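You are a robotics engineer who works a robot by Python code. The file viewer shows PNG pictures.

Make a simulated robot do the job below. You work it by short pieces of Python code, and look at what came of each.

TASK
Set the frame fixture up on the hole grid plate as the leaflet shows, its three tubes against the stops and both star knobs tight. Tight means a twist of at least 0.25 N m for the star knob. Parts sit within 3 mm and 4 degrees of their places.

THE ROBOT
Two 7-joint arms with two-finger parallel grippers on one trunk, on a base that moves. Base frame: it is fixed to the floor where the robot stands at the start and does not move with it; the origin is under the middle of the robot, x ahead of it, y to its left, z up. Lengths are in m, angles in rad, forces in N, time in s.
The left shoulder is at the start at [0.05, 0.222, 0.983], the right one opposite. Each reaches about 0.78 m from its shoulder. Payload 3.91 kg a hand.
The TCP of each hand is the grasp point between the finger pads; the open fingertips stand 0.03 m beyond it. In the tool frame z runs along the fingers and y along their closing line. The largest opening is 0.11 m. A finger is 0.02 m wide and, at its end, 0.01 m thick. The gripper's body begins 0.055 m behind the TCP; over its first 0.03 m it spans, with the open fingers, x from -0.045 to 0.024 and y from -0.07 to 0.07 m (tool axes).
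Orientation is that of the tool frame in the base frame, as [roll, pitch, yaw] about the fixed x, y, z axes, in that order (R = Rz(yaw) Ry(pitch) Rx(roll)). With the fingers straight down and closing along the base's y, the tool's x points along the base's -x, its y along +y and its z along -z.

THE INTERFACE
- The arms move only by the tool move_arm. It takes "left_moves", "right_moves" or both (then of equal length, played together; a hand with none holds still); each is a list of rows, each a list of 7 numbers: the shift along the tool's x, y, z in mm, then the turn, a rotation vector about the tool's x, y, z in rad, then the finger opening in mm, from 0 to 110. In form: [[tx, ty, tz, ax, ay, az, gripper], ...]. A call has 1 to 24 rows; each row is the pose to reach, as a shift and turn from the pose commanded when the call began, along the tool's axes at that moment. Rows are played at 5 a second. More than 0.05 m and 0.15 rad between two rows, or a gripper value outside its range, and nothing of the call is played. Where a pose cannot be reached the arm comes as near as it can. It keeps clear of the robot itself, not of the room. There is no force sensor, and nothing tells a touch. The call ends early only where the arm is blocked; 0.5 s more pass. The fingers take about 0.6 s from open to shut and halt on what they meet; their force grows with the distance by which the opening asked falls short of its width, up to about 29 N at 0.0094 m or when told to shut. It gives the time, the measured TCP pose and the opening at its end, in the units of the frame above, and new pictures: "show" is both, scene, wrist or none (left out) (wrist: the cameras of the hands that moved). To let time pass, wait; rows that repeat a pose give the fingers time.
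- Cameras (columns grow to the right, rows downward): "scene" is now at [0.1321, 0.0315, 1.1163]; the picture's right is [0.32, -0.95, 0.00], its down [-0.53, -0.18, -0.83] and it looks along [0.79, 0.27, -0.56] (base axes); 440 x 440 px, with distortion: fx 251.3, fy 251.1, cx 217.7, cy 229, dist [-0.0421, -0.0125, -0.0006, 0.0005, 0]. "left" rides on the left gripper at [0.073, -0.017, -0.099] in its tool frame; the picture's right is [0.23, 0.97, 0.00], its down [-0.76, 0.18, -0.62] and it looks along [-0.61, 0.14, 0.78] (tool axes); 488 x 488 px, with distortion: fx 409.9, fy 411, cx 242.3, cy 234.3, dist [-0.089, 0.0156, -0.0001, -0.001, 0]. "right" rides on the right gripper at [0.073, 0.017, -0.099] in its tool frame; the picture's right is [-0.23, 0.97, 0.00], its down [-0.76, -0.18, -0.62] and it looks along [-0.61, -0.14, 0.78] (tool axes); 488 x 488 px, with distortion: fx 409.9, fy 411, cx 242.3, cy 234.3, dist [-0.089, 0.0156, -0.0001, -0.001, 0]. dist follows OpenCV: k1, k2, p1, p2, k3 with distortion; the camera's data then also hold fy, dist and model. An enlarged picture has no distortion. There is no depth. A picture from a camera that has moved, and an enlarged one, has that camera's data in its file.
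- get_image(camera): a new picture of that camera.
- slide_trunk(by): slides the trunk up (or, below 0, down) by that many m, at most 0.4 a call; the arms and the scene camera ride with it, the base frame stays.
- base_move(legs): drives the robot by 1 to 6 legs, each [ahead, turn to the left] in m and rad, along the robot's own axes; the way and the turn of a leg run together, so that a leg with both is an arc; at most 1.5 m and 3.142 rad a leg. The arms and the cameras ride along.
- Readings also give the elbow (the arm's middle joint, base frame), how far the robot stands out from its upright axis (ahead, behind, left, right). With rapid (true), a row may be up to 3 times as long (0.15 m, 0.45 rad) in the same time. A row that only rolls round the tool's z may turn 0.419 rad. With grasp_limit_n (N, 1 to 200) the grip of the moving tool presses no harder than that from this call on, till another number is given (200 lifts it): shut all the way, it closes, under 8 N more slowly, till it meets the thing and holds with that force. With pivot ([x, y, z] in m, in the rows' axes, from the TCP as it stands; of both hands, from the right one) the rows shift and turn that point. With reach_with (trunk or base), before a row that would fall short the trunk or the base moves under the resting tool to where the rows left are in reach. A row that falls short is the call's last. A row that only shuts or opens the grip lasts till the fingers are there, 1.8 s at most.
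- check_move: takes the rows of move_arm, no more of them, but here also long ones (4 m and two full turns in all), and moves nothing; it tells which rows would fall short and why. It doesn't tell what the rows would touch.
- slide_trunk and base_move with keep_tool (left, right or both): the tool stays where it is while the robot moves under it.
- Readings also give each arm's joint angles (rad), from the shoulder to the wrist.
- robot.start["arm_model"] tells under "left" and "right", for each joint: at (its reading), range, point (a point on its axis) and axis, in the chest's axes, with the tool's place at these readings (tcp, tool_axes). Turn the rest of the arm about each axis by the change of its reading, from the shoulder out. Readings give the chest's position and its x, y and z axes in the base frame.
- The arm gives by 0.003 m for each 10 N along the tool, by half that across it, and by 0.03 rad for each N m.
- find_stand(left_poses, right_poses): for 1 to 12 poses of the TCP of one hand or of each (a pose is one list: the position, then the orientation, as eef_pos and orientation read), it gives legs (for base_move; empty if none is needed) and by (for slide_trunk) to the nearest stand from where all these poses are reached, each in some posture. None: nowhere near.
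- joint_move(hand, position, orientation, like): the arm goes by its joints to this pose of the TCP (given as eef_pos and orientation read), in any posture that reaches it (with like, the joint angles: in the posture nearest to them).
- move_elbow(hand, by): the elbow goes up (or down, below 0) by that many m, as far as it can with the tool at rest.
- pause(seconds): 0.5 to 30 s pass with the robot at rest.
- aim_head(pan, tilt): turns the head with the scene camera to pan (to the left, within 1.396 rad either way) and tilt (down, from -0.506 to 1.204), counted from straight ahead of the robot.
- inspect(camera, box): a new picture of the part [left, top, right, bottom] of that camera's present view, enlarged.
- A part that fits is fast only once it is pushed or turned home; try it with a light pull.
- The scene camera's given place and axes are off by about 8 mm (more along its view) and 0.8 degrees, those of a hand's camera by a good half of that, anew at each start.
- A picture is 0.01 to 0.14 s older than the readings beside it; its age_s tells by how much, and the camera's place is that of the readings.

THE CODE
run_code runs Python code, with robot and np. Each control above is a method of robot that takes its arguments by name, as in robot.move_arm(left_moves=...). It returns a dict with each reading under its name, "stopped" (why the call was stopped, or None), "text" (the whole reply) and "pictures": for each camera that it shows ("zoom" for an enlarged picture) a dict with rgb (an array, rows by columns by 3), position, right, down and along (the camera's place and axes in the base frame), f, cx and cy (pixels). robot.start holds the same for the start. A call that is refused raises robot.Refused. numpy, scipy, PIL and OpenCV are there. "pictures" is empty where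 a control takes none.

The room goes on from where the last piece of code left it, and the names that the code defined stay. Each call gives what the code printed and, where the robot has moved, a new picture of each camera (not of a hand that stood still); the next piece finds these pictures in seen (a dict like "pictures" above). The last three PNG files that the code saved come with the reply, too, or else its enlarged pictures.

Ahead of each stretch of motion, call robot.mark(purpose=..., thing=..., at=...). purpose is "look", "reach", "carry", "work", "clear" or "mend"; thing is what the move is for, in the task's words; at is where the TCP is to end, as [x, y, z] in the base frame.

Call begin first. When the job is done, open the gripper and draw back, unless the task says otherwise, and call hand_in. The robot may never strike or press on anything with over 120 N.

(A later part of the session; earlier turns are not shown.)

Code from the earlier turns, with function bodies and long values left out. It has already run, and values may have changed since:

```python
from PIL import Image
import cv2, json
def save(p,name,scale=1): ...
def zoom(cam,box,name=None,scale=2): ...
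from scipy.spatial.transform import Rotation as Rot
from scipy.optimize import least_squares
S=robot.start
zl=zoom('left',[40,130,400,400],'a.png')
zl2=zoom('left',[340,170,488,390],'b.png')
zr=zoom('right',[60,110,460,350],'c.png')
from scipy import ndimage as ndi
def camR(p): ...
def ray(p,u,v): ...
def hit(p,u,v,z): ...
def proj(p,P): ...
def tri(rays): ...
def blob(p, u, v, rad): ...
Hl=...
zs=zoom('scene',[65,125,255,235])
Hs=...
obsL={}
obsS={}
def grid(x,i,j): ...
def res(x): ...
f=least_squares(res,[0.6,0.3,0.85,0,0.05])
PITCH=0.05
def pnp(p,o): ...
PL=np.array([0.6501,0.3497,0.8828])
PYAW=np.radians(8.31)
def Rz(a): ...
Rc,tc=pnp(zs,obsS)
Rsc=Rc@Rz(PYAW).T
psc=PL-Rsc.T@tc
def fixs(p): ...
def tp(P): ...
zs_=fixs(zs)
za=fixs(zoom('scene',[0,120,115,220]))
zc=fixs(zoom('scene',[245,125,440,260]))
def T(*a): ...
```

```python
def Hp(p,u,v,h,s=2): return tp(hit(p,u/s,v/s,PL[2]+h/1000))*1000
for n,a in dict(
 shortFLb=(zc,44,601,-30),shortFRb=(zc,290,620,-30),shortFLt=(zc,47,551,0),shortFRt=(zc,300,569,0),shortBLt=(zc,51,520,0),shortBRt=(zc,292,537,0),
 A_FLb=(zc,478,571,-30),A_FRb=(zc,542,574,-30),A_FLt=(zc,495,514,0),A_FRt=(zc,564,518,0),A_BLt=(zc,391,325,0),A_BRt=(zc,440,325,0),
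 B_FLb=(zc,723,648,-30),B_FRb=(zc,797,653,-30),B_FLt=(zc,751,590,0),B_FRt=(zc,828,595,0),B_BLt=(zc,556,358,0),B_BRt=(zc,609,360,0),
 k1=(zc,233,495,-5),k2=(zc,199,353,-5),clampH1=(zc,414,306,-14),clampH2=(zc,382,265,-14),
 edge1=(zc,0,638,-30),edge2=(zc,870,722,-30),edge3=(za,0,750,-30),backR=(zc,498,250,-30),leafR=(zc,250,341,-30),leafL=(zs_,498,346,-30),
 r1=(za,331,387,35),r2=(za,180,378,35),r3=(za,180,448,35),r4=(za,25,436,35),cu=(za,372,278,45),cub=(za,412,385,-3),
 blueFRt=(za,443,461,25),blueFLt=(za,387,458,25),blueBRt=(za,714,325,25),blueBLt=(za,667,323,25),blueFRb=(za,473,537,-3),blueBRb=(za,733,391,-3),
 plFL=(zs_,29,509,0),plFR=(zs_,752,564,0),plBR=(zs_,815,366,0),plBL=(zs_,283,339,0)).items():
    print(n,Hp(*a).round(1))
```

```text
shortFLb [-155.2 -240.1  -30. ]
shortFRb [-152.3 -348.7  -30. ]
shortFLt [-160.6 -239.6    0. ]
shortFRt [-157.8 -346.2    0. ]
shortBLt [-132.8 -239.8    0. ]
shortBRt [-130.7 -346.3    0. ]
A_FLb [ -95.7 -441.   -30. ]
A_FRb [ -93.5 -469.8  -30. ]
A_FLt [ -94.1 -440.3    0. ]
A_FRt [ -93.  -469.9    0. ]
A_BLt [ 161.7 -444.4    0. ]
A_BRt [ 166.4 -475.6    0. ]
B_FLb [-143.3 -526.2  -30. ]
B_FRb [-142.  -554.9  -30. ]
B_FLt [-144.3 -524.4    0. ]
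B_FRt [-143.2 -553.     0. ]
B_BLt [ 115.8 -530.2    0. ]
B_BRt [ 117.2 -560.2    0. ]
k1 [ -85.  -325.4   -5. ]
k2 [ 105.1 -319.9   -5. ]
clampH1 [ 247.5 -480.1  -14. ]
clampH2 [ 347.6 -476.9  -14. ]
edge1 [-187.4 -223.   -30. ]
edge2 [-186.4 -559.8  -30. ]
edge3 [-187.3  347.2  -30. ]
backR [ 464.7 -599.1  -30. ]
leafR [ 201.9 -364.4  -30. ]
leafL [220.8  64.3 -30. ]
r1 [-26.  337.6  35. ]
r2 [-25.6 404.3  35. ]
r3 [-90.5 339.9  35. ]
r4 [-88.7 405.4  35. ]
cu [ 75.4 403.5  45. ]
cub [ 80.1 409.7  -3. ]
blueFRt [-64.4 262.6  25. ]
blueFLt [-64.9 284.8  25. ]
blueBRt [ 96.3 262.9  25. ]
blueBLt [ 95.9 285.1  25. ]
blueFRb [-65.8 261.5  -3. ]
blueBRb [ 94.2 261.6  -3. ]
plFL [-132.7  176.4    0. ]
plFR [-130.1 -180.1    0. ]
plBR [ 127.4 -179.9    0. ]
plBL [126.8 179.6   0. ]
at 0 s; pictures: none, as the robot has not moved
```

```python
z1=fixs(zoom('scene',[318,138,358,178],'a.png'))
z2=fixs(zoom('scene',[272,160,318,218],'b.png'))
z3=fixs(zoom('scene',[130,145,195,190],'c.png'))
```

```text
at 0 s; pictures: a.png, b.png, c.png
```

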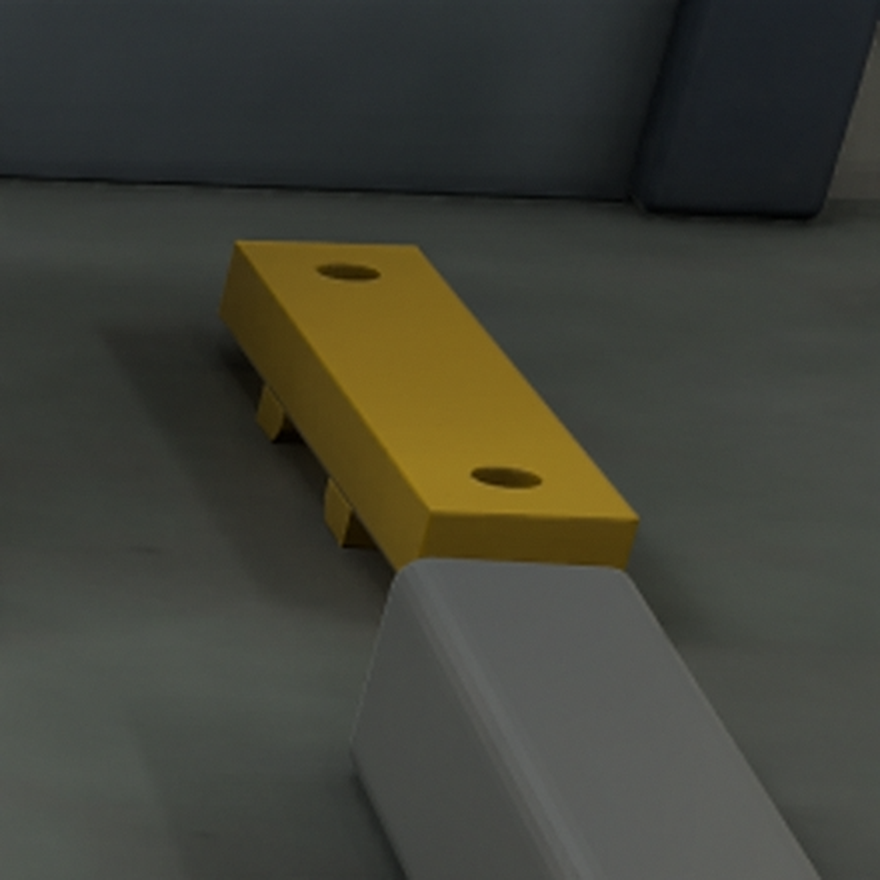

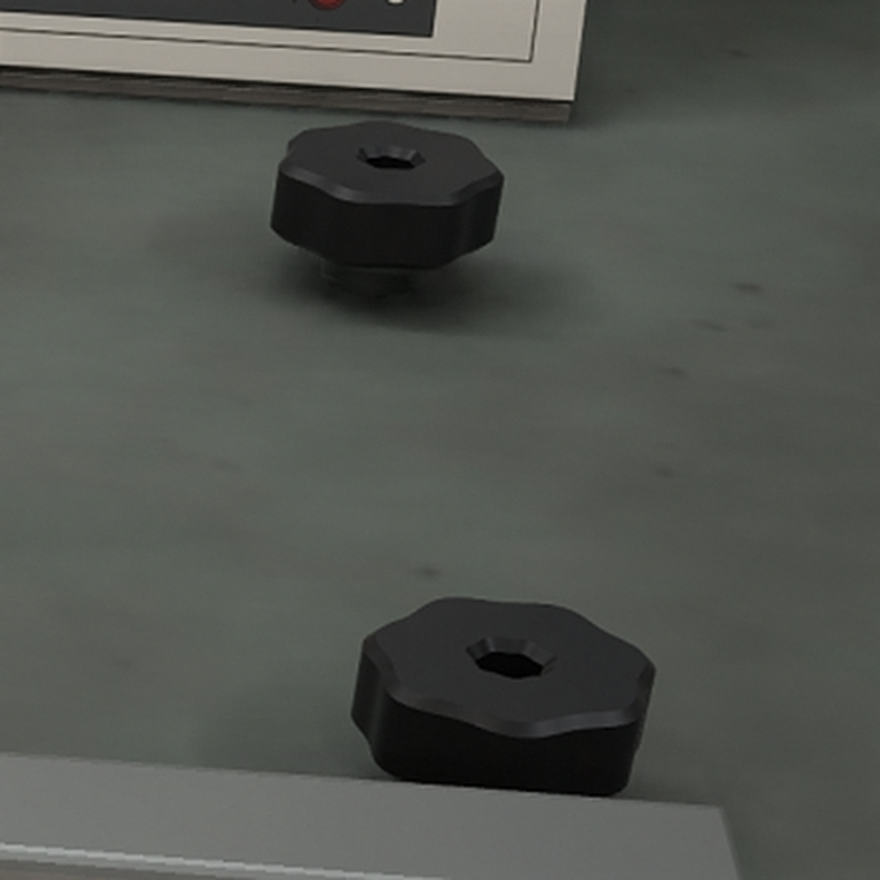

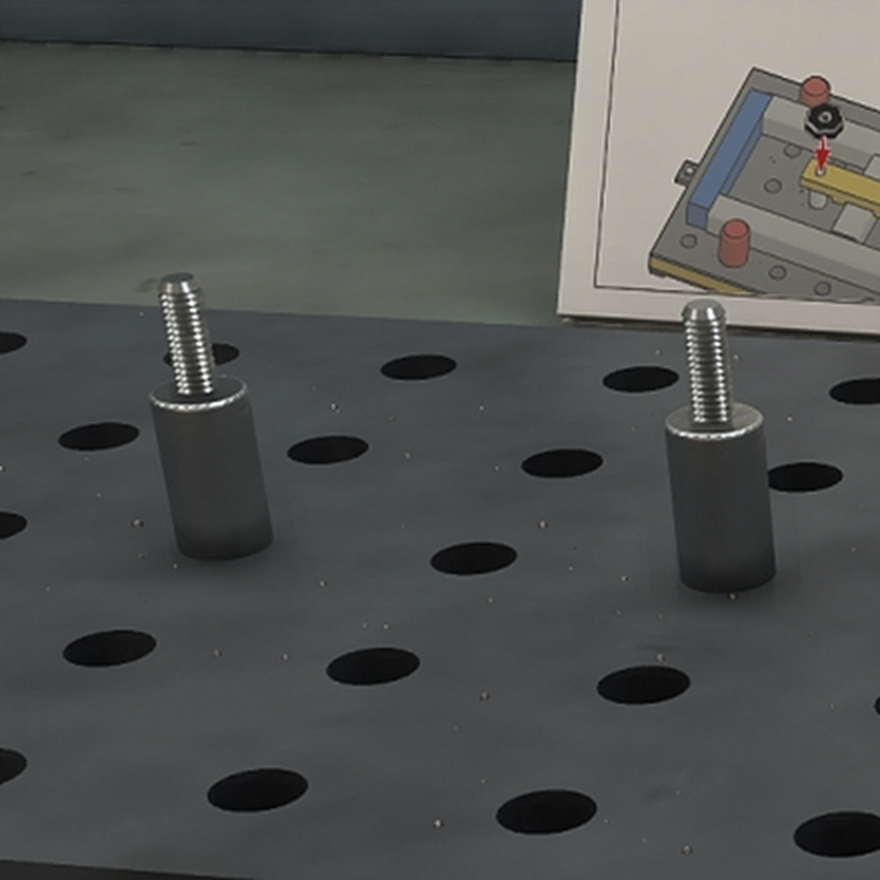

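```python
zt=zoom('scene',[259,136,306,169])
save(zt,'b.png')
g=np.asarray(zt['rgb']).astype(float)
m=(g.min(2)>120)
lab,n=ndi.label(m); cs=[(ndi.center_of_mass(lab==k)[::-1],(lab==k).sum()) for k in range(1,n+1)]
cs=[(np.round(c,1),a) for c,a in cs if 60<a<200]; print(cs)
AM=S['arm_model']
def fk(hand,q):
    m=AM[hand];R=np.eye(3);t=np.zeros(3);pts=[];axs=[]
    for k in range(7):
        a=np.array(m['axis'][k],float);a/=np.linalg.norm(a);p=np.array(m['point'][k])
        pts.append(R@p+t);axs.append(R@a)
        Rk=Rot.from_rotvec(a*(q[k]-m['at'][k])).as_matrix()
        t=t+R@(p-Rk@p);R=R@Rk
    return R@np.array(m['tcp'])+t, R@np.array(m['tool_axes']).T, np.array(pts),np.array(axs)
for h in('left','right'):
    P,R_,pts,_=fk(h,AM[h]['at']); print(h,P,np.linalg.norm(pts[3]-pts[1]),np.linalg.norm(pts[5]-pts[3]),np.linalg.norm(P-pts[5]))
    qq=np.array(AM[h]['at']); 
    for e in (0.035,0.3,0.5,0.8,1.0):
        qq[3]=e; pts=fk(h,qq)[2]; print('  elbow',e,np.linalg.norm(pts[5]-pts[1]))
```

```text
[(array([41.7, 47.7]), np.int64(72)), (array([164.5,  62.5]), np.int64(64)), (array([ 78.5, 106.9]), np.int64(99)), (array([160.2, 110.6]), np.int64(103)), (array([201.5, 112.3]), np.int64(102)), (array([243. , 114.3]), np.int64(102)), (array([326.9, 118.1]), np.int64(103)), (array([114.4, 150.8]), np.int64(79)), (array([155.4, 152.6]), np.int64(85)), (array([238. , 156.7]), np.int64(84)), (array([321.9, 159.8]), np.int64(104)), (array([279.7, 158.8]), np.int64(83)), (array([110. , 190.7]), np.int64(102)), (array([275. , 199.2]), np.int64(101)), (array([105.4, 230.4]), np.int64(78)), (array([146.2, 232.7]), np.int64(80)), (array([228.3, 236.9]), np.int64(79)), (array([270.1, 239.2]), np.int64(76)), (array([311.9, 242.7]), np.int64(106)), (array([ 60.2, 269.7]), np.int64(94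)), (array([141.3, 274.3]), np.int64(96)), (array([182.3, 276.7]), np.int64(103)), (array([223.6, 279.1]), np.int64(97)), (array([306.9, 284. ]), np.int64(100))]
left [0.3484 0.3125 0.1706] 0.29831193405561235 0.288697090390603 0.19000002631578763
  elbow 0.035 0.5862555331692564
  elbow 0.3 0.5850457609804234
  elbow 0.5 0.5773354894305682
  elbow 0.8 0.5549970684943575
  elbow 1.0 0.533139972230981
right [0.4033 0.0031 0.1412] 0.298226994083366 0.28871615819001195 0.19000005263157166
  elbow 0.035 0.586190704721648
  elbow 0.3 0.5849785578727331
  elbow 0.5 0.5772672333060567
  elbow 0.8 0.5549284461098313
  elbow 1.0 0.5330719137520525
at 0 s; pictures: b.png
```

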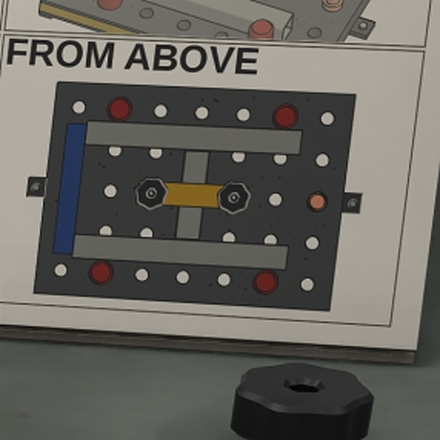

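```python
src=np.array([[78.5,106.9],[160.2,110.6],[201.5,112.3],[243,114.3],[326.9,118.1],[321.9,159.8],[110,190.7],[275,199.2],[311.9,242.7],[60.2,269.7],[141.3,274.3],[182.3,276.7],[223.6,279.1],[306.9,284]])
ij=np.array([[0,4],[2,4],[3,4],[4,4],[6,4],[6,3],[1,2],[5,2],[6,1],[0,0],[2,0],[3,0],[4,0],[6,0]])
dst=np.c_[600+(ij[:,0]-3)*150,450-(ij[:,1]-2)*150].astype(float)
Hh=cv2.findHomography(src,dst)[0]
W=cv2.warpPerspective(np.asarray(zt['rgb']).astype(np.uint8),Hh,(1200,900),flags=cv2.INTER_CUBIC)
W=np.clip(W.astype(float)*1.6,0,255).astype(np.uint8)
Image.fromarray(W).save('a.png')
def edges(prof,c0,sgn):
    d=np.abs(np.gradient(ndi.gaussian_filter1d(prof,1.0,axis=0),axis=0)).sum(1)
    return [round(sgn*(k-c0)/3,1) for k in range(1,len(d)-1) if d[k]>=d[k-1] and d[k]>d[k+1] and d[k]>9]
Wf=W.astype(float)
print('along back tube (y)',edges(Wf[230:250].mean(0),600,-1))
print('along front tube (y)',edges(Wf[650:670].mean(0),600,-1))
print('across at y=75 (x)',edges(Wf[:,365:385].mean(1),450,-1))
print('across blue (x)',edges(Wf[:,130:140].mean(1),450,-1))
print('across short (y)',edges(Wf[340:360].mean(0),600,-1))
print('along short (x)',edges(Wf[:,625:635].mean(1),450,-1))
print('red',edges(Wf[145:155].mean(0),600,-1))
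```

```text
along back tube (y) [181.0, 178.0, 163.3, 160.3, 140.0, 137.0, -121.0, -123.7, -181.0]
along front tube (y) [181.0, 178.7, 164.0, 161.0, 139.7, 137.0, -121.0, -123.7, -177.7, -180.7]
across at y=75 (x) [149.3, 131.0, 128.7, 86.3, 82.7, 56.3, 53.7, -52.7, -55.7, -83.0, -85.7, -128.3, -130.7, -143.3, -145.7]
across blue (x) [131.0, 105.3, 94.7, 91.7, 81.0, 78.3, -78.0, -80.7, -91.0, -94.7, -105.0, -108.7, -128.3, -131.3, -143.0, -145.0]
across short (y) [181.0, 178.3, 160.3, 139.7, 137.0, 16.0, 13.3, -13.0, -16.3, -177.7, -180.3]
along short (x) [131.0, 128.7, 86.3, 82.7, 56.0, 52.7, 50.3, 15.7, 13.0, -12.3, -15.0, -49.7, -52.0, -55.7, -82.7, -86.0, -128.3, -131.0, -142.7, -146.0]
red [181.0, 178.3, 160.3, 157.0, 143.0, 140.7, 116.7, 110.7, 84.3, 60.7, 57.3, 43.0, 10.0, 7.7, -7.0, -10.0, -39.7, -42.3, -57.0, -59.3, -84.3, -89.7, -110.0, -113.7, -115.7, -140.7, -143.0, -157.3, -160.0, -181.0]
at 0 s; pictures: a.png
```

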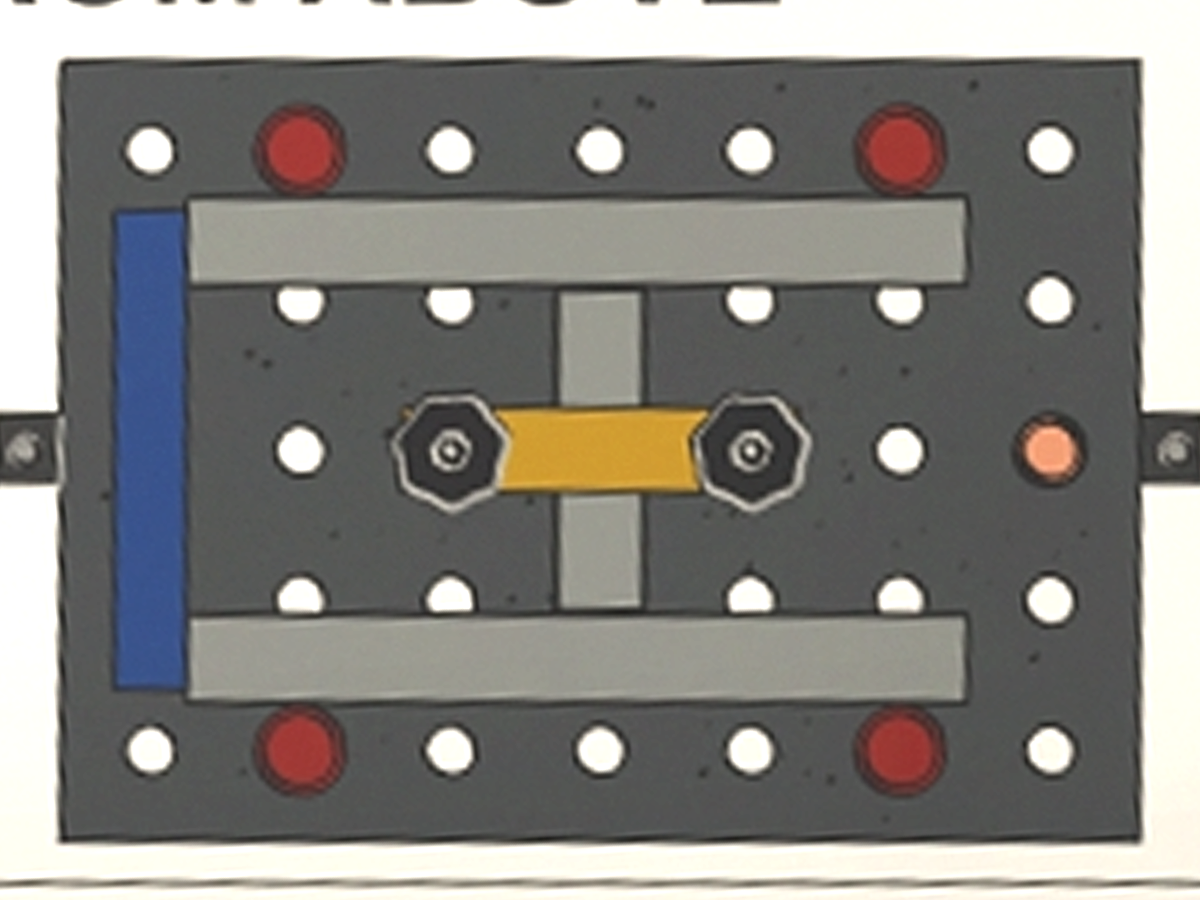

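```python
robot.mark(purpose='look',thing='hole grid plate and the room under the bench',at=[0.65,0.35,0.88])
r=robot.aim_head(pan=0.5,tilt=0.95); print(r['text'])
p=r['pictures']['scene']; print({k:v for k,v in p.items() if k!='rgb'}); save(p,'a.png',2)
```

```text
time: 1.2
left_eef_pos: [0.3486, 0.3129, 1.1528]
left_orientation: [-3.141, 0.0, 3.141]
left_opening: 0.11
left_joint angles: [-0.15, 2.475, 0.634, 1.384, 2.461, -1.963, 0.379]
left_elbow: [0.1038, 0.3959, 1.2199]
right_eef_pos: [0.4032, 0.0018, 1.1252]
right_orientation: [3.14, 0.001, -3.141]
right_opening: 0.1101
right_joint angles: [2.295, 0.051, -1.513, 0.993, -0.97, 2.011, -2.04]
right_elbow: [0.277, -0.2173, 1.1805]
trunk travel left (down, up): [-0.225, 0.257]
robot x, y, heading: [-0.0012, 0.0008, 0.002]
stands out: [0.449, 0.293, 0.469, 0.293]
chest position: [0.0001, -0.0002, 0.9821]
chest axes: [[1.0, 0.0, 0.0], [0.0, 1.0, 0.0], [0.0, 0.0, 1.0]]
head pan, tilt: [0.501, 0.949]
{'position': array([0.1092, 0.0378, 1.0844]), 'right': array([ 0.4796, -0.8775,  0.    ]), 'down': array([-0.7131, -0.3897, -0.5827]), 'along': array([ 0.5113,  0.2795, -0.8127]), 'f': 251.3, 'cx': 217.7, 'cy': 229.0, 'fy': 251.1, 'dist': array([-0.0421, -0.0125, -0.0006,  0.0005,  0.    ]), 'model': 'radial', 'age_s': 0.046}
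at 1 s; pictures: scene, a.png
```

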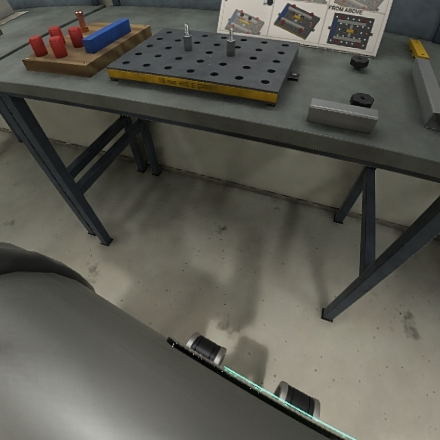

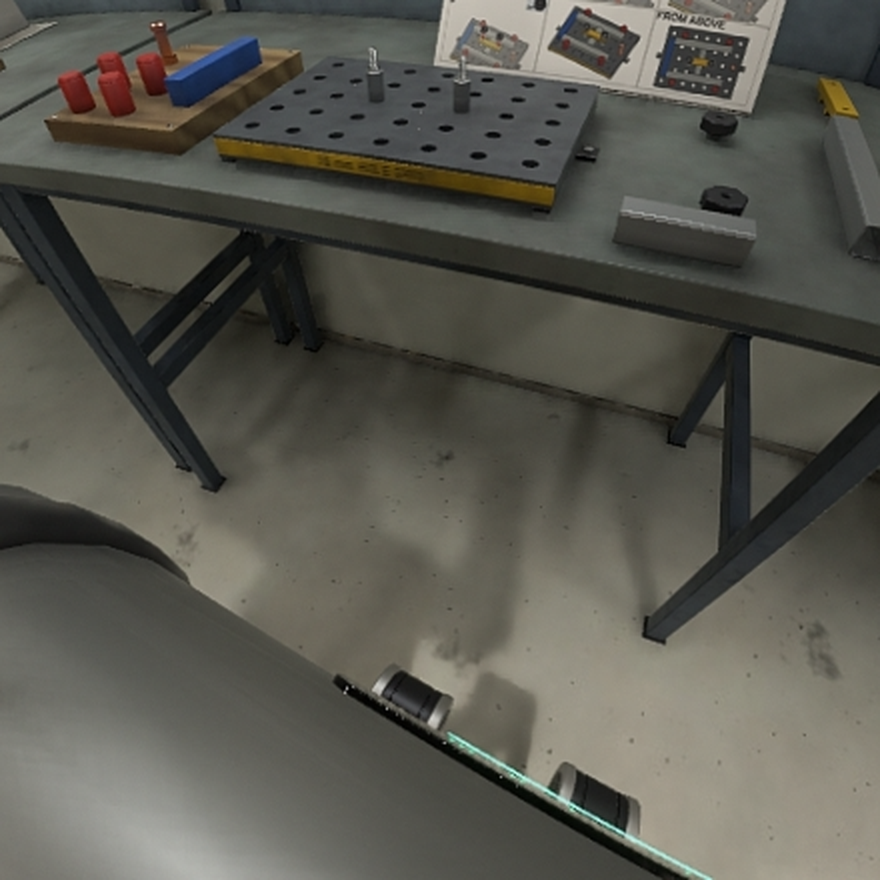

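```python
for uv in[(340,678),(700,875),(420,675),(610,780),(190,580),(60,495)]:
    print(uv,[hit(p,uv[0]/2,uv[1]/2,z).round(3) for z in(1.0,0.9,0.7,0.3,0.05)])
for uv in[(213,487),(655,638),(678,441),(313,347)]:
    print('foot',tp(hit(p,uv[0]/2,uv[1]/2,0)))
zoom('scene',[150,300,340,440],'a.png')
print(tp([0,0,0]))
```

```text
(340, 678) [array([0.117, 0.059, 1.   ]), array([0.127, 0.085, 0.9  ]), array([0.146, 0.137, 0.7  ]), array([0.185, 0.239, 0.3  ]), array([0.209, 0.304, 0.05 ])]
(700, 875) [array([0.119, 0.002, 1.   ]), array([ 0.13, -0.04,  0.9 ]), array([ 0.152, -0.124,  0.7  ]), array([ 0.197, -0.291,  0.3  ]), array([ 0.225, -0.396,  0.05 ])]
(420, 675) [array([0.124, 0.049, 1.   ]), array([0.141, 0.061, 0.9  ]), array([0.176, 0.087, 0.7  ]), array([0.246, 0.138, 0.3  ]), array([0.289, 0.17 , 0.05 ])]
(610, 780) [array([0.124, 0.017, 1.   ]), array([ 0.142, -0.007,  0.9  ]), array([ 0.177, -0.056,  0.7  ]), array([ 0.248, -0.153,  0.3  ]), array([ 0.292, -0.214,  0.05 ])]
(190, 580) [array([0.118, 0.092, 1.   ]), array([0.128, 0.157, 0.9  ]), array([0.148, 0.286, 0.7  ]), array([0.189, 0.545, 0.3  ]), array([0.215, 0.707, 0.05 ])]
(60, 495) [array([0.118, 0.129, 1.   ]), array([0.128, 0.237, 0.9  ]), array([0.148, 0.453, 0.7  ]), array([0.189, 0.885, 0.3  ]), array([0.214, 1.155, 0.05 ])]
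foot [-0.1367  0.5446 -0.8828]
foot [-0.1326 -0.5649 -0.8828]
foot [ 0.4343 -0.5653 -0.8828]
foot [ 0.4201  0.5549 -0.8828]
[-0.6938 -0.2521 -0.8828]
at 1 s; pictures: a.png
```

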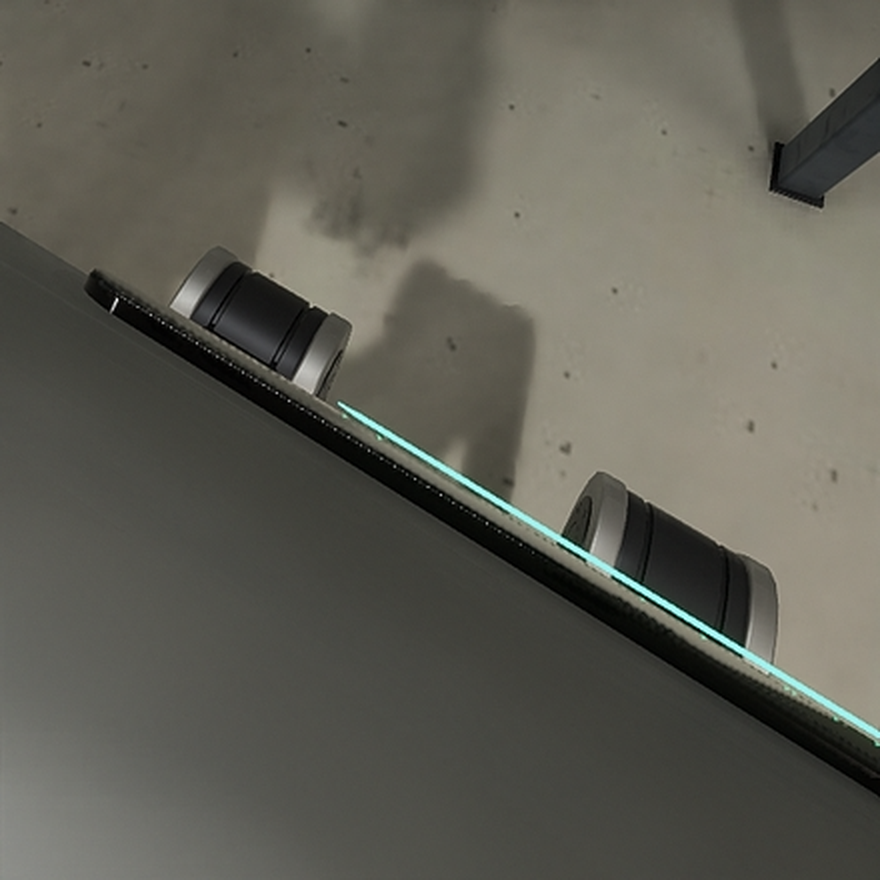

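```python
RD=np.diag([-1.,1,-1])   # fingers down, closing along y, camera toward robot
def Rtool(yaw,tilt=0.):  # yaw about base z relative to plate; tilt: fingers lean toward -tool x (forward)
    return Rz(PYAW+yaw)@RD@Rot.from_euler('y',-tilt).as_matrix()
def W(x,y,z): return PL+Rz(PYAW)@(np.array([x,y,z])/1000.)
def ik(hand,P,R,q0,it=150):
    rg=np.array(AM[hand]['range']);mid=rg.mean(1);hw=(rg[:,1]-rg[:,0])/2;q=np.array(q0,float)
    for n in range(it):
        p,Rq,pts,ax=fk(hand,q)
        e=np.r_[P-p,0.3*Rot.from_matrix(R@Rq.T).as_rotvec()]
        J=np.r_[np.cross(ax,p-pts).T,0.3*ax.T]
        Ji=J.T@np.linalg.inv(J@J.T+1e-4*np.eye(6))
        g=-((q-mid)/hw)**5/hw*0.3*(n<it-20)
        dq=Ji@e+(np.eye(7)-np.linalg.pinv(J)@J)@g
        dq*=min(1,0.15/max(1e-9,np.abs(dq).max()))
        q=np.clip(q+dq,rg[:,0],rg[:,1])
    return q,np.linalg.norm(e),pts[3]
def evalstand(sx,sy,hd,zc):
    c=W(sx,sy,0);c[2]=zc;Rb=Rz(PYAW+np.radians(hd))
    for hand,L in(('left',[(-89,405,35,0,0),(77,405,40,0,0),(15,274,35,0,0),(100,-100,80,-20,0),(100,100,40,0,0),(-100,-100,40,-20,0),(-100,100,40,0,0),(0,-150,40,-20,0),(0,150,40,0,0)]),
                  ('right',[(35,-457,10,0,0),(70,8,90,90,0),(-14,-542,10,0,0),(-70,8,40,90,0),(-145,-293,10,90,0),(0,0,40,0,0),(285,-478,20,0,25),(0,0,70,90,25),(105,-320,10,0,0),(0,50,80,0,0),(0,-50,80,0,0)])):
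        q=AM[hand]['at']
        for x,y,z,yw,tl in L:
            q,e,el=ik(hand,Rb.T@(W(x,y,z)-c),Rb.T@Rtool(np.radians(yw),np.radians(tl)),q,100)
            print(hand,(x,y,z,yw,tl),'err %.4f'%e,q.round(2),'elbow',(tp(Rb@el+c)*1000).round())
print(Rtool(0,0.4)[:,2])
evalstand(-400,-80,8,1.14)
```

```text
[ 0.3853  0.0563 -0.9211]
left (-89, 405, 35, 0, 0) err 0.0000 [-0.51  1.92  0.16  1.82  1.79 -1.15  0.18] elbow [-353.  433.  338.]
left (77, 405, 40, 0, 0) err 0.0077 [-1.15  2.43  0.57  1.05  2.25 -1.16 -0.1 ] elbow [-190.  362.  336.]
left (15, 274, 35, 0, 0) err 0.0000 [-1.    2.35  0.64  1.7   1.95 -1.06  0.48] elbow [-219.  375.  361.]
left (100, -100, 80, -20, 0) err 0.3098 [-1.15  2.57  1.24  1.42  1.92 -1.27  0.81] elbow [-164.  325.  357.]
left (100, 100, 40, 0, 0) err 0.1298 [-1.15  2.57  1.    1.41  1.96 -1.17  0.75] elbow [-164.  327.  353.]
left (-100, -100, 40, -20, 0) err 0.2289 [-1.15  2.57  1.26  2.07  1.7  -1.16  1.42] elbow [-164.  325.  357.]
left (-100, 100, 40, 0, 0) err 0.0000 [-1.04  2.52  0.89  2.26  1.71 -1.04  1.31] elbow [-183.  337.  373.]
left (0, -150, 40, -20, 0) err 0.3168 [-1.15  2.57  1.25  1.75  1.79 -1.16  1.2 ] elbow [-164.  325.  357.]
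left (0, 150, 40, 0, 0) err 0.0000 [-1.1   2.52  0.86  1.86  1.86 -1.08  0.89] elbow [-176.  338.  361.]
right (35, -457, 10, 0, 0) err 0.0000 [ 1.35  1.45 -1.52  1.8  -1.64  1.41 -2.64] elbow [-224. -575.  246.]
right (70, 8, 90, 90, 0) err 0.1191 [ 1.61  0.11 -1.55  1.29 -1.54  1.6  -3.  ] elbow [ -23. -265.  270.]
right (-14, -542, 10, 0, 0) err 0.0000 [ 1.09  1.69 -1.33  1.79 -1.57  1.33 -2.9 ] elbow [-290. -590.  269.]
right (-70, 8, 40, 90, 0) err 0.0000 [ 1.67  0.13 -1.76  1.82 -1.52  1.38 -2.91] elbow [ -23. -272.  283.]
right (-145, -293, 10, 90, 0) err 0.1393 [ 1.67  1.41 -2.01  2.51 -1.87  1.4  -3.  ] elbow [-214. -572.  255.]
right (0, 0, 40, 0, 0) err 0.0000 [ 1.67  0.17 -1.78  1.61 -1.48  1.38 -1.58] elbow [ -23. -283.  283.]
right (285, -478, 20, 0, 25) err 0.0261 [ 1.43  0.84 -1.54  0.75 -1.6   1.01 -3.  ] elbow [ -82. -471.  227.]
right (0, 0, 70, 90, 25) err 0.0541 [ 1.56  0.46 -1.61  1.85 -1.58  1.1  -3.  ] elbow [ -31. -367.  253.]
right (105, -320, 10, 0, 0) err 0.0000 [ 1.51  1.   -1.67  1.64 -1.61  1.42 -2.36] elbow [-111. -506.  244.]
right (0, 50, 80, 0, 0) err 0.0000 [ 1.75  0.01 -1.75  1.43 -1.37  1.43 -1.61] elbow [ -31. -235.  307.]
right (0, -50, 80, 0, 0) err 0.0000 [ 1.79  0.34 -1.78  1.77 -1.39  1.4  -1.61] elbow [ -30. -333.  316.]
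at 1 s; pictures: none, as the robot has not moved
```

```python
def evalstand(sx,sy,hd,zc):
    c=W(sx,sy,0);c[2]=zc;Rb=Rz(PYAW+np.radians(hd))
    for hand,q,L in(('left',[1.35,1.2,-1.5,1.8,1.6,-1.4,0.5],[(-89,405,35,0,0),(77,405,40,0,0),(15,274,35,0,0),(100,-100,80,0,0),(100,100,40,0,0),(-100,-100,40,0,0),(-100,100,40,0,0),(0,-150,40,0,0),(0,150,40,0,0)]),
                  ('right',AM['right']['at'],[(35,-457,10,0,0),(70,8,90,-90,0),(-14,-542,10,0,0),(-70,8,40,-90,0),(-145,-293,10,-90,0),(0,0,40,0,0),(290,-478,20,180,-30),(0,0,70,-90,-30),(105,-320,10,0,0),(0,50,80,0,0),(0,-50,80,0,0)])):
        for x,y,z,yw,tl in L:
            q,e,el=ik(hand,Rb.T@(W(x,y,z)-c),Rb.T@Rtool(np.radians(yw),np.radians(tl)),q,100)
            print(hand,(x,y,z,yw,tl),'err %.4f'%e,q.round(2),'elbow',(tp(Rb@el+c)*1000).round())
evalstand(-400,-80,8,1.14)
```

```text
left (-89, 405, 35, 0, 0) err 0.0000 [ 1.28  1.47 -1.36  1.82  1.52 -1.5   0.21] elbow [-374.  445.  247.]
left (77, 405, 40, 0, 0) err 0.0000 [ 1.5   0.89 -1.54  1.05  1.54 -1.53  0.02] elbow [-211.  392.  243.]
left (15, 274, 35, 0, 0) err 0.0000 [ 1.53  1.   -1.62  1.7   1.54 -1.49  0.56] elbow [-239.  409.  249.]
left (100, -100, 80, 0, 0) err 0.0000 [ 1.63 -0.16 -1.63  0.93  1.66 -1.55  0.95] elbow [-85. 122. 274.]
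left (100, 100, 40, 0, 0) err 0.0000 [ 1.58  0.42 -1.68  1.34  1.6  -1.47  0.78] elbow [-118.  287.  258.]
left (-100, -100, 40, 0, 0) err 0.0000 [ 1.67  0.05 -1.74  1.89  1.61 -1.39  1.69] elbow [-86. 184. 282.]
left (-100, 100, 40, 0, 0) err 0.0000 [ 1.64  0.78 -1.76  2.26  1.53 -1.44  1.33] elbow [-187.  373.  270.]
left (0, -150, 40, 0, 0) err 0.0000 [ 1.58 -0.15 -1.68  1.34  1.61 -1.47  1.34] elbow [-84. 125. 259.]
left (0, 150, 40, 0, 0) err 0.0000 [ 1.61  0.77 -1.71  1.86  1.56 -1.46  0.95] elbow [-184.  370.  263.]
right (35, -457, 10, 0, 0) err 0.0000 [ 1.35  1.45 -1.52  1.8  -1.64  1.41 -2.64] elbow [-224. -575.  246.]
right (70, 8, 90, -90, 0) err 0.0000 [ 1.75  0.1  -1.75  1.29 -1.35  1.46 -0.28] elbow [ -27. -263.  306.]
right (-14, -542, 10, 0, 0) err 0.0000 [ 1.21  1.69 -1.44  1.79 -1.58  1.34 -2.9 ] elbow [-291. -590.  265.]
right (-70, 8, 40, -90, 0) err 0.0000 [ 1.69  0.13 -1.77  1.82 -1.5   1.37  0.24] elbow [ -24. -271.  287.]
right (-145, -293, 10, -90, 0) err 0.0584 [ 1.25  1.42 -1.57  2.51 -1.87  1.46 -0.19] elbow [-218. -573.  237.]
right (0, 0, 40, 0, 0) err 0.0000 [ 1.67  0.17 -1.77  1.61 -1.48  1.38 -1.58] elbow [ -23. -283.  282.]
right (290, -478, 20, 180, -30) err 0.0000 [ 1.74  0.8  -2.35  0.84 -1.02  0.67  0.02] elbow [ -77. -465.  281.]
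right (0, 0, 70, -90, -30) err 0.0000 [ 1.57  0.51 -1.64  1.88 -1.57  0.98 -0.06] elbow [ -35. -381.  254.]
right (105, -320, 10, 0, 0) err 0.0000 [ 1.51  1.   -1.67  1.64 -1.62  1.42 -2.36] elbow [-111. -506.  244.]
right (0, 50, 80, 0, 0) err 0.0000 [ 1.75  0.01 -1.75  1.43 -1.37  1.43 -1.61] elbow [ -31. -235.  307.]
right (0, -50, 80, 0, 0) err 0.0000 [ 1.79  0.34 -1.78  1.77 -1.39  1.4  -1.61] elbow [ -30. -333.  316.]
at 1 s; pictures: none, as the robot has not moved
```

```python
tgt=W(-405,-85,0)[:2]; hd=PYAW+np.radians(5)
def sim(legs,x=0,y=0,h=0):
    for s,a in legs:
        c=s*np.sinc(a/2/np.pi); x+=c*np.cos(h+a/2); y+=c*np.sin(h+a/2); h+=a
    return np.array([x,y,h])
f=least_squares(lambda v:sim([[0,v[0]],[v[1],0],[0.14,v[2]]])-np.r_[tgt,hd],[0.7,0.2,-0.5]); v=f.x
legs=[[0,float(v[0])],[float(v[1]),0],[0.14,float(v[2])]]; print(tgt,hd,legs)
robot.mark(purpose='reach',thing='red stops on the tray (stand at the bench)',at=[float(a) for a in W(-90,339,150)])
r=robot.slide_trunk(by=0.15,keep_tool='both'); print(r['text'])
r=robot.base_move(legs=legs); print(r['text'])
```

```text
[0.2616 0.2071] 0.23230332344044524 [[0, 0.7821980365000348], [0.19848926937554803, 0], [0.14, -0.5498947130595896]]
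time: 4.2
left_eef_pos: [0.3491, 0.3122, 1.1527]
left_orientation: [-3.141, 0.0, 3.141]
left_opening: 0.11
left_joint angles: [-0.148, 2.238, 0.492, 1.888, 2.286, -1.606, 0.552]
left_elbow: [0.0952, 0.4504, 1.3219]
right_eef_pos: [0.4027, 0.0043, 1.1238]
right_orientation: [3.14, 0.001, -3.141]
right_opening: 0.1101
right_joint angles: [2.082, 0.216, -1.62, 1.497, -1.077, 1.669, -1.85]
right_elbow: [0.3101, -0.2669, 1.2743]
trunk travel left (down, up): [-0.375, 0.107]
robot x, y, heading: [-0.0012, 0.0008, 0.002]
stands out: [0.448, 0.293, 0.525, 0.324]
chest position: [0.0002, 0.0008, 1.133]
chest axes: [[1.0, 0.0, -0.0001], [0.0, 1.0, 0.0], [0.0001, 0.0, 1.0]]
head pan, tilt: [0.501, 0.949]
time: 9.7
left_eef_pos: [0.5294, 0.5892, 1.154]
left_orientation: [-3.141, 0.0, -2.909]
left_opening: 0.11
left_joint angles: [-0.148, 2.241, 0.494, 1.888, 2.288, -1.606, 0.552]
left_elbow: [0.2487, 0.6673, 1.3221]
right_eef_pos: [0.6527, 0.3022, 1.1239]
right_orientation: [3.141, 0.001, -2.909]
right_opening: 0.1101
right_joint angles: [2.082, 0.218, -1.618, 1.499, -1.079, 1.669, -1.848]
right_elbow: [0.6249, 0.0157, 1.2753]
trunk travel left (down, up): [-0.375, 0.108]
robot x, y, heading: [0.2629, 0.2043, 0.235]
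stands out: [0.448, 0.293, 0.524, 0.324]
chest position: [0.2613, 0.2065, 1.1331]
chest axes: [[0.9731, 0.2303, -0.0001], [-0.2303, 0.9731, 0.0], [0.0001, 0.0001, 1.0]]
head pan, tilt: [0.501, 0.949]
at 10 s; pictures: scene, right, left
```

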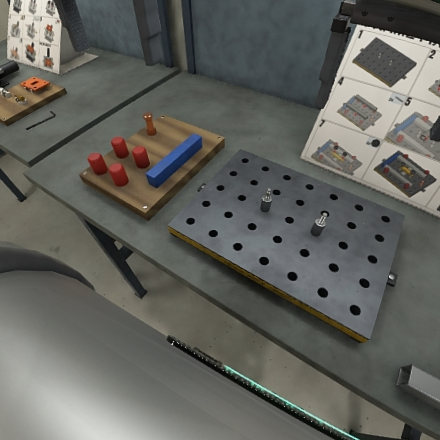

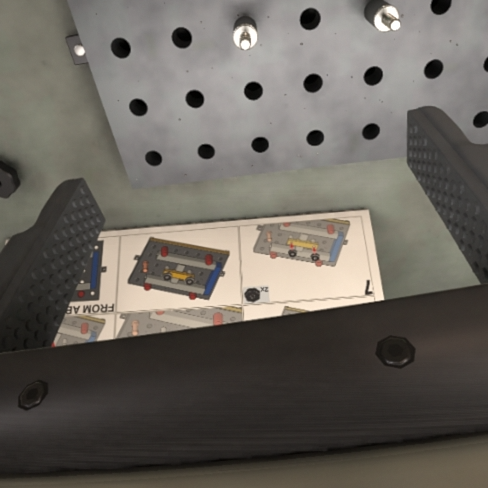

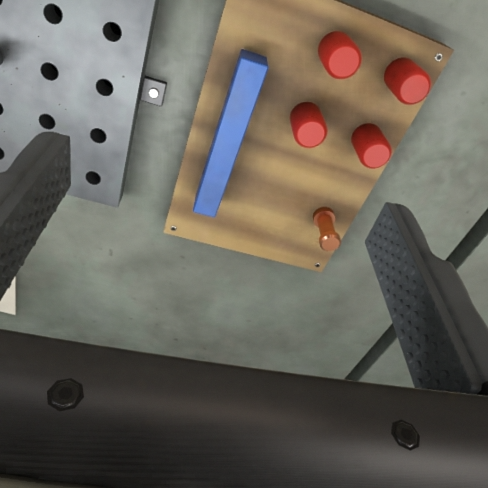

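```python
CAL={c:np.zeros(6) for c in('left','right','scene')}
OBS=[]   # dict(cam, pic-meta, pts {(i,j):(u,v)})
def meta(p): return {k:v for k,v in p.items() if k!='rgb'}
def orth(R):
    u,_,vt=np.linalg.svd(R);return u@vt
def cal(p,cam,c=None):
    c=CAL[cam] if c is None else c
    q=dict(p);R=orth(camR(p));q['position']=np.array(p['position'])+R.T@c[:3]
    q['right'],q['down'],q['along']=Rot.from_rotvec(c[3:]).as_matrix().T@R
    return q
def hole(i,j): return W((j-2)*50,-(i-3)*50,0)
def hits(p,uv,z):
    uv=np.atleast_2d(uv)
    if p.get('dist') is not None:
        K=np.array([[p['f'],0,p['cx']],[0,p.get('fy',p['f']),p['cy']],[0,0,1.]])
        xy=cv2.undistortPointsIter(uv[:,None].astype(float),K,np.array(p['dist'],float),None,None,(3,50,1e-9))[:,0]
    else: xy=(uv-[p['cx'],p['cy']])/p['f']
    d=np.c_[xy,np.ones(len(xy))]@camR(p);o=np.array(p['position'])
    return o+d*((z-o[2])/d[:,2])[:,None]
def samp(img,uv): return ndi.map_coordinates(img,[uv[...,1],uv[...,0]],order=1,mode='constant',cval=np.nan)
def findhole(p,g,C,search=0.006):
    # dark disc of 8 mm radius near C, in the plate plane
    st=0.0005;n=int((search+0.012)/st);ax=np.arange(-n,n+1)*st
    X,Y=np.meshgrid(ax,ax,indexing='ij');P=C+np.stack([X,Y,0*X],-1).reshape(-1,3)
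    if ((C-p['position'])@p['along'])<0.05: return None
    if np.linalg.norm(np.cross((C-p['position']),p['along']))/((C-p['position'])@p['along'])>1.15: return None
    im=samp(g,proj(p,P)).reshape(X.shape)
    if np.isnan(im).mean()>0.35: return None
    im=np.log(np.nan_to_num(im,nan=np.nanmedian(im))+8)
    rr=np.hypot(*np.meshgrid(np.arange(-22,23)*st,np.arange(-22,23)*st))
    k=((rr>0.0085)&(rr<0.0105))/((rr>0.0085)&(rr<0.0105)).sum()-(rr<0.0075)/(rr<0.0075).sum()
    sc=cv2.filter2D(im,-1,k);sc[np.hypot(X,Y)>search]=-9
    a,b=np.unravel_index(sc.argmax(),sc.shape)
    if sc[a,b]<0.45: return None
    c=C+[ax[a],ax[b],0];th=np.arange(48)*np.pi/24;rs=np.linspace(0.0055,0.0105,51)
    for it in range(2):
        D=np.c_[np.cos(th),np.sin(th),0*th]
        pr=samp(g,proj(p,(c+D[:,None]*rs[None,:,None]).reshape(-1,3))).reshape(48,51)
        E=[]
        for k_,row in enumerate(pr):
            if np.isnan(row).any(): continue
            lo,hi=row[:8].mean(),row[-8:].mean()
            if lo>0.7*hi: continue
            mid=(lo+hi)/2;ix=np.nonzero((row[:-1]<mid)&(row[1:]>=mid))[0]
            if len(ix)!=1: continue
            t=ix[0]+(mid-row[ix[0]])/(row[ix[0]+1]-row[ix[0]]);E.append((c+D[k_]*(rs[0]+t*(rs[1]-rs[0])))[:2])
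        if len(E)<40: return None
        E=np.array(E);f=least_squares(lambda x:(np.linalg.norm(E-x[:2],axis=1)-x[2])*1000,np.r_[c[:2],0.008],loss='soft_l1',f_scale=0.15)
        c=np.r_[f.x[:2],C[2]]
    if np.sqrt(np.mean(f.fun**2))>0.22 or abs(f.x[2]-0.008)>0.0007: return None
    return proj(p,c)[0]
BLOCK={(2,2),(4,2)}
def holes(p,cam,search=0.006):
    q=cal(p,cam);g=np.asarray(p['rgb']).astype(float).mean(2);o={}
    for i in range(7):
        for j in range(5):
            if (i,j) in BLOCK: continue
            uv=findhole(q,g,hole(i,j),search)
            if uv is not None:o[(i,j)]=uv
    return o
def addobs(p,cam,search=0.006,tag=''):
    o=holes(p,cam,search)
    if len(o)>=2: OBS.append(dict(cam=cam,p=meta(p),o=o,tag=tag))
    return len(o)
def BA(verbose=True,sp=0.0004,sr=0.001):
    global PL,PYAW
    cams=['left','right','scene'];N=len(OBS)
    def res(x):
        pl=x[:3];R=Rz(x[3]);r=[]
        for k,c in enumerate(cams):
            s=1 if c=='scene' else 0.55
            r+=[x[4+6*k:7+6*k]/(0.006*s),x[7+6*k:10+6*k]/(0.010*s)]
        for n,ob in enumerate(OBS):
            k=cams.index(ob['cam']);e=x[22+6*n:28+6*n]
            q=cal(ob['p'],ob['cam'],x[4+6*k:10+6*k]+e)
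            P=pl+np.array([[(j-2)*.05,-(i-3)*.05,0] for i,j in ob['o']])@R.T
            r+=[((proj(q,P)-np.array(list(ob['o'].values())))/0.25).ravel(),e[:3]/sp,e[3:]/sr]
        return np.concatenate(r)
    x0=np.r_[PL,PYAW,np.concatenate([CAL[c] for c in cams]),np.concatenate([ob.get('e',np.zeros(6)) for ob in OBS])]
    f=least_squares(res,x0,x_scale=0.001,loss='soft_l1',f_scale=2.5);x=f.x
    sd=np.sqrt(np.diag(np.linalg.inv(f.jac.T@f.jac)))
    PL=x[:3].copy();PYAW=x[3]
    for k,c in enumerate(cams):CAL[c]=x[4+6*k:10+6*k].copy()
    for n,ob in enumerate(OBS): ob['e']=x[22+6*n:28+6*n].copy()
    if verbose:
        print('plate',PL,np.degrees(PYAW).round(3),'sd',(sd[:4]*1000).round(2),'rms',np.std(f.fun).round(2))
        for k,c in enumerate(cams):print(c,(CAL[c]*1000).round(1),'sd',(sd[4+6*k:10+6*k]*1000).round(1))
        if verbose>1:
            for ob in OBS:print('  ',ob['cam'],ob['tag'],len(ob['o']),(ob['e']*1000).round(2))
print(addobs(zl,'left',tag='start'),addobs(zs,'scene',0.02,'start'))
BA()
print(addobs(seen['left'],'left',0.012,'stand'),addobs(seen['right'],'right',0.015,'stand'))
zs2=zoom('scene',[160,130,415,350]);print(addobs(zs2,'scene',0.015,'stand'))
BA(2)
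zT=zoom('scene',[70,90,240,230],'a.png');zTl=zoom('left',[170,10,460,280],'b.png')
```

```text
31 16
plate [0.6514 0.3502 0.8807] 8.306 sd [3.13 3.62 3.09 4.94] rms 0.23
left [ 1.4 -0.3  2.5  0.1 -2.4 -1.9] sd [3.  2.9 3.2 1.3 3.2 3.9]
right [-0. -0. -0.  0.  0.  0.] sd [3.3 3.3 3.3 5.5 5.5 5.5]
scene [ 4.1 -3.2 -9.  -5.7 -6.5  9.9] sd [3.2 3.1 3.3 1.4 4.2 3. ]
7 14
32
plate [0.644  0.3527 0.8796] 8.36 sd [1.38 1.95 1.94 1.87] rms 0.29
left [ 5.  -5.9 -0.8  0.3 -1.9 -2.8] sd [1.8 1.5 1.9 1.2 1.7 1.6]
right [ 0.3  1.   4.3 -4.  -1.  -5.4] sd [2.  1.6 2.1 3.3 2.8 2. ]
scene [  0.3   1.3 -13.5  -5.7  -7.3   9.7] sd [1.7 1.7 1.8 1.  1.6 1.5]
   left start 31 [ 0.07 -0.12  0.13  0.05  0.05  0.05]
   scene start 16 [-0.13 -0.12  0.03  0.08 -0.25 -0.12]
   left stand 7 [-0.01  0.05 -0.14 -0.04 -0.11 -0.14]
   right stand 14 [ 0.    0.01  0.06 -0.13 -0.03 -0.17]
   scene stand 32 [ 0.14  0.13 -0.07 -0.14  0.18  0.21]
at 10 s; pictures: a.png, b.png
```

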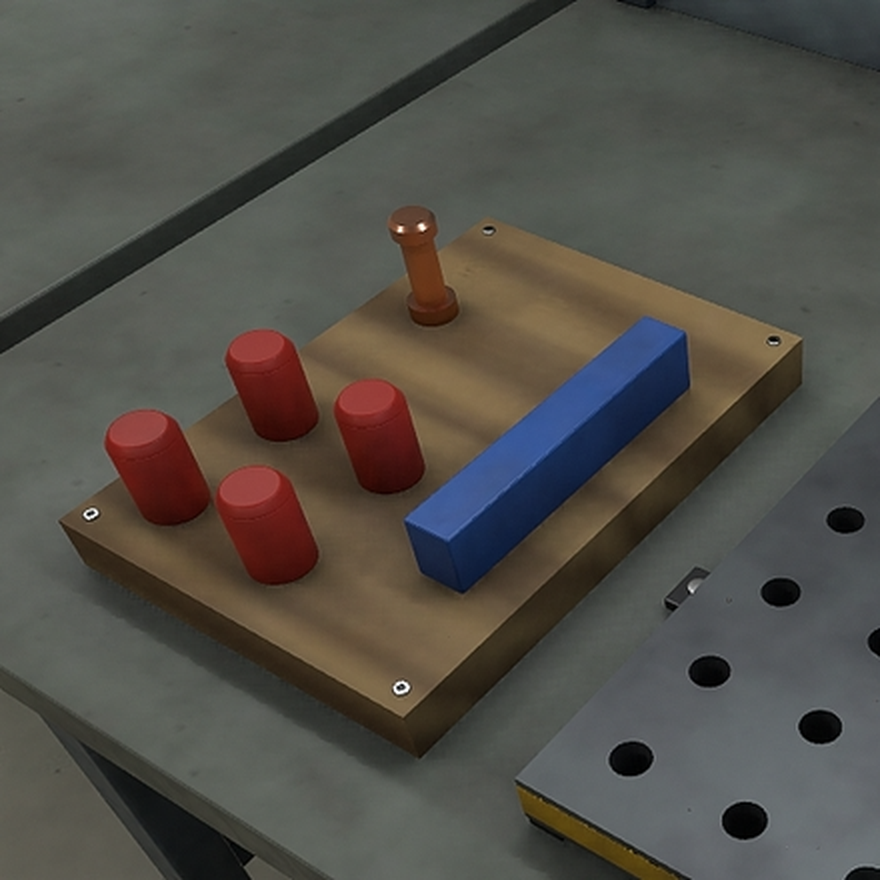

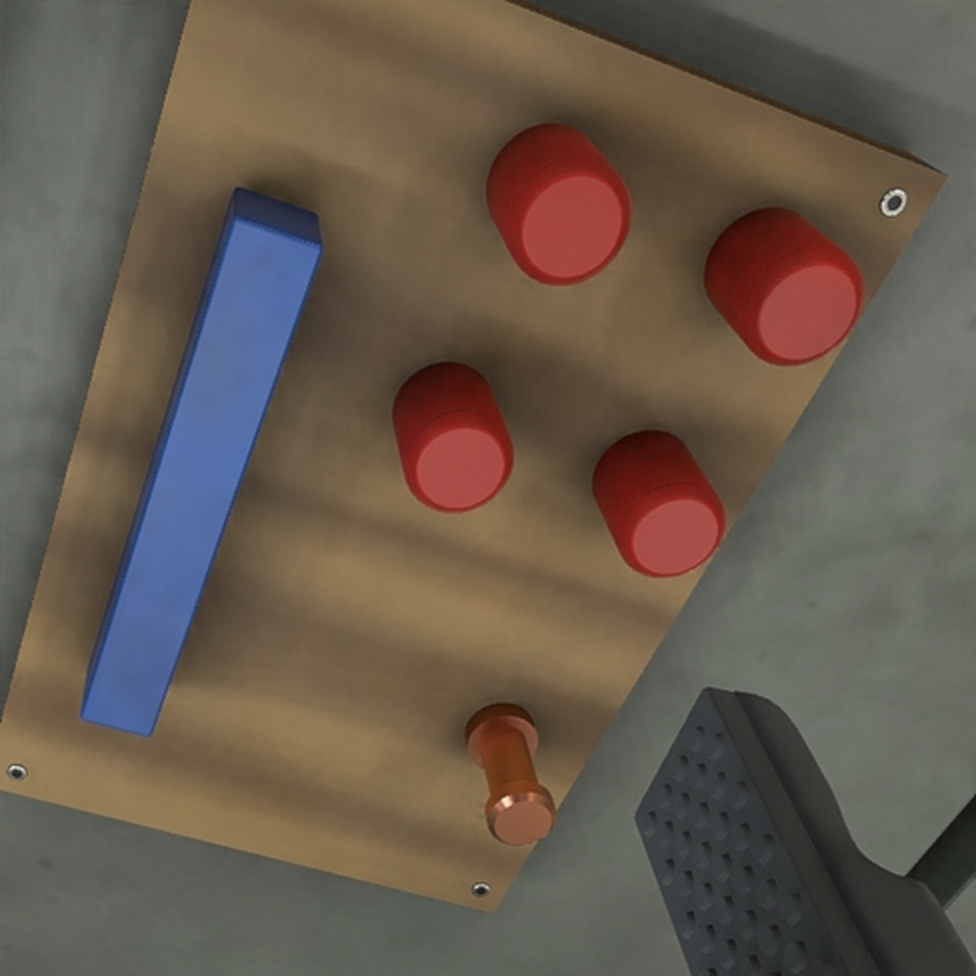

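```python
def TT(*a,s=2):
    P,e=tri([ray(cal(p,c),(u+0.5)/s-0.5,(v+0.5)/s-0.5) for p,c,u,v in a]); return (tp(P)*1000).round(1),[float(x) for x in e]
def HH(p,c,u,v,h,s=2): return (tp(hit(cal(p,c),(u+0.5)/s-0.5,(v+0.5)/s-0.5,PL[2]+h/1000))*1000).round(1)
for n,a,b in[('r_FR',(250,488),(572,227)),('r_FL',(138,431),(806,312)),('r_BR',(368,400),(460,465)),('r_BL',(258,350),(675,535)),('cu',(412,218),(523,821)),
  ('blueFRt',(448,540),(234,219)),('blueFLt',(405,522),(321,246)),('blueBRt',(687,334),(81,716)),('blueBLt',(647,317),(152,736)),('blueFRb',(461,592),(236,187)),('screwFL',(91,513),(893,202)),('screwBR',(773,341),(16,772)),('screwBL',(488,230),(480,889))]:
    print(n,TT((zT,'scene',*a),(zTl,'left',*b)))
def pose(r,h): return np.array(r[h+'_eef_pos']),Rot.from_euler('xyz',r[h+'_orientation']).as_matrix()
last=r
def overlay(p,cam,segs,name,scale=2,col=(0,255,0)):
    q=cal(p,cam);im=cv2.resize(np.asarray(p['rgb']).astype(np.uint8),None,fx=scale,fy=scale,interpolation=cv2.INTER_CUBIC)
    for sg in segs:
        uv=(proj(q,np.array(sg))+0.5)*scale-0.5
        cv2.polylines(im,[np.round(uv*16).astype(np.int32)],False,col,1,cv2.LINE_AA,4)
    Image.fromarray(im).save(name)
def fingers(r,h):
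    P,R=pose(r,h);o=r[h+'_opening']/2
    return [[P+R@np.array(v) for v in[(0.01,s*o,-0.02),(0.01,s*o,0.03),(-0.01,s*o,0.03),(-0.01,s*o,-0.02)]] for s in(1,-1)]
overlay(seen['left'],'left',fingers(r,'left'),'a.png');overlay(seen['right'],'right',fingers(r,'right'),'b.png')
```

```text
r_FR (array([-94.8, 335.7,  36. ]), [0.0, 0.0])
r_FL (array([-95. , 400.7,  35.7]), [0.1, 0.1])
r_BR (array([-30. , 335.2,  35.8]), [0.3, 0.3])
r_BL (array([-29.3, 401.5,  34.4]), [0.2, 0.2])
cu (array([ 71.5, 401.4,  45.1]), [0.4, 0.4])
blueFRt (array([-68.8, 258.6,  27.2]), [0.1, 0.1])
blueFLt (array([-69.1, 281.4,  25.4]), [0.1, 0.1])
blueBRt (array([ 90.2, 259. ,  25.3]), [0.3, 0.3])
blueBLt (array([ 91.6, 282.7,  24.4]), [0.6, 0.6])
blueFRb (array([-69.6, 258.8,  -0.4]), [0.1, 0.1])
screwFL (array([-120. ,  424.5,   -0.8]), [0.2, 0.2])
screwBR (array([139.9, 245.2,  -1.7]), [0.3, 0.3])
screwBL (array([140. , 425.4,  -2. ]), [0.1, 0.1])
at 10 s; pictures: a.png, b.png
```

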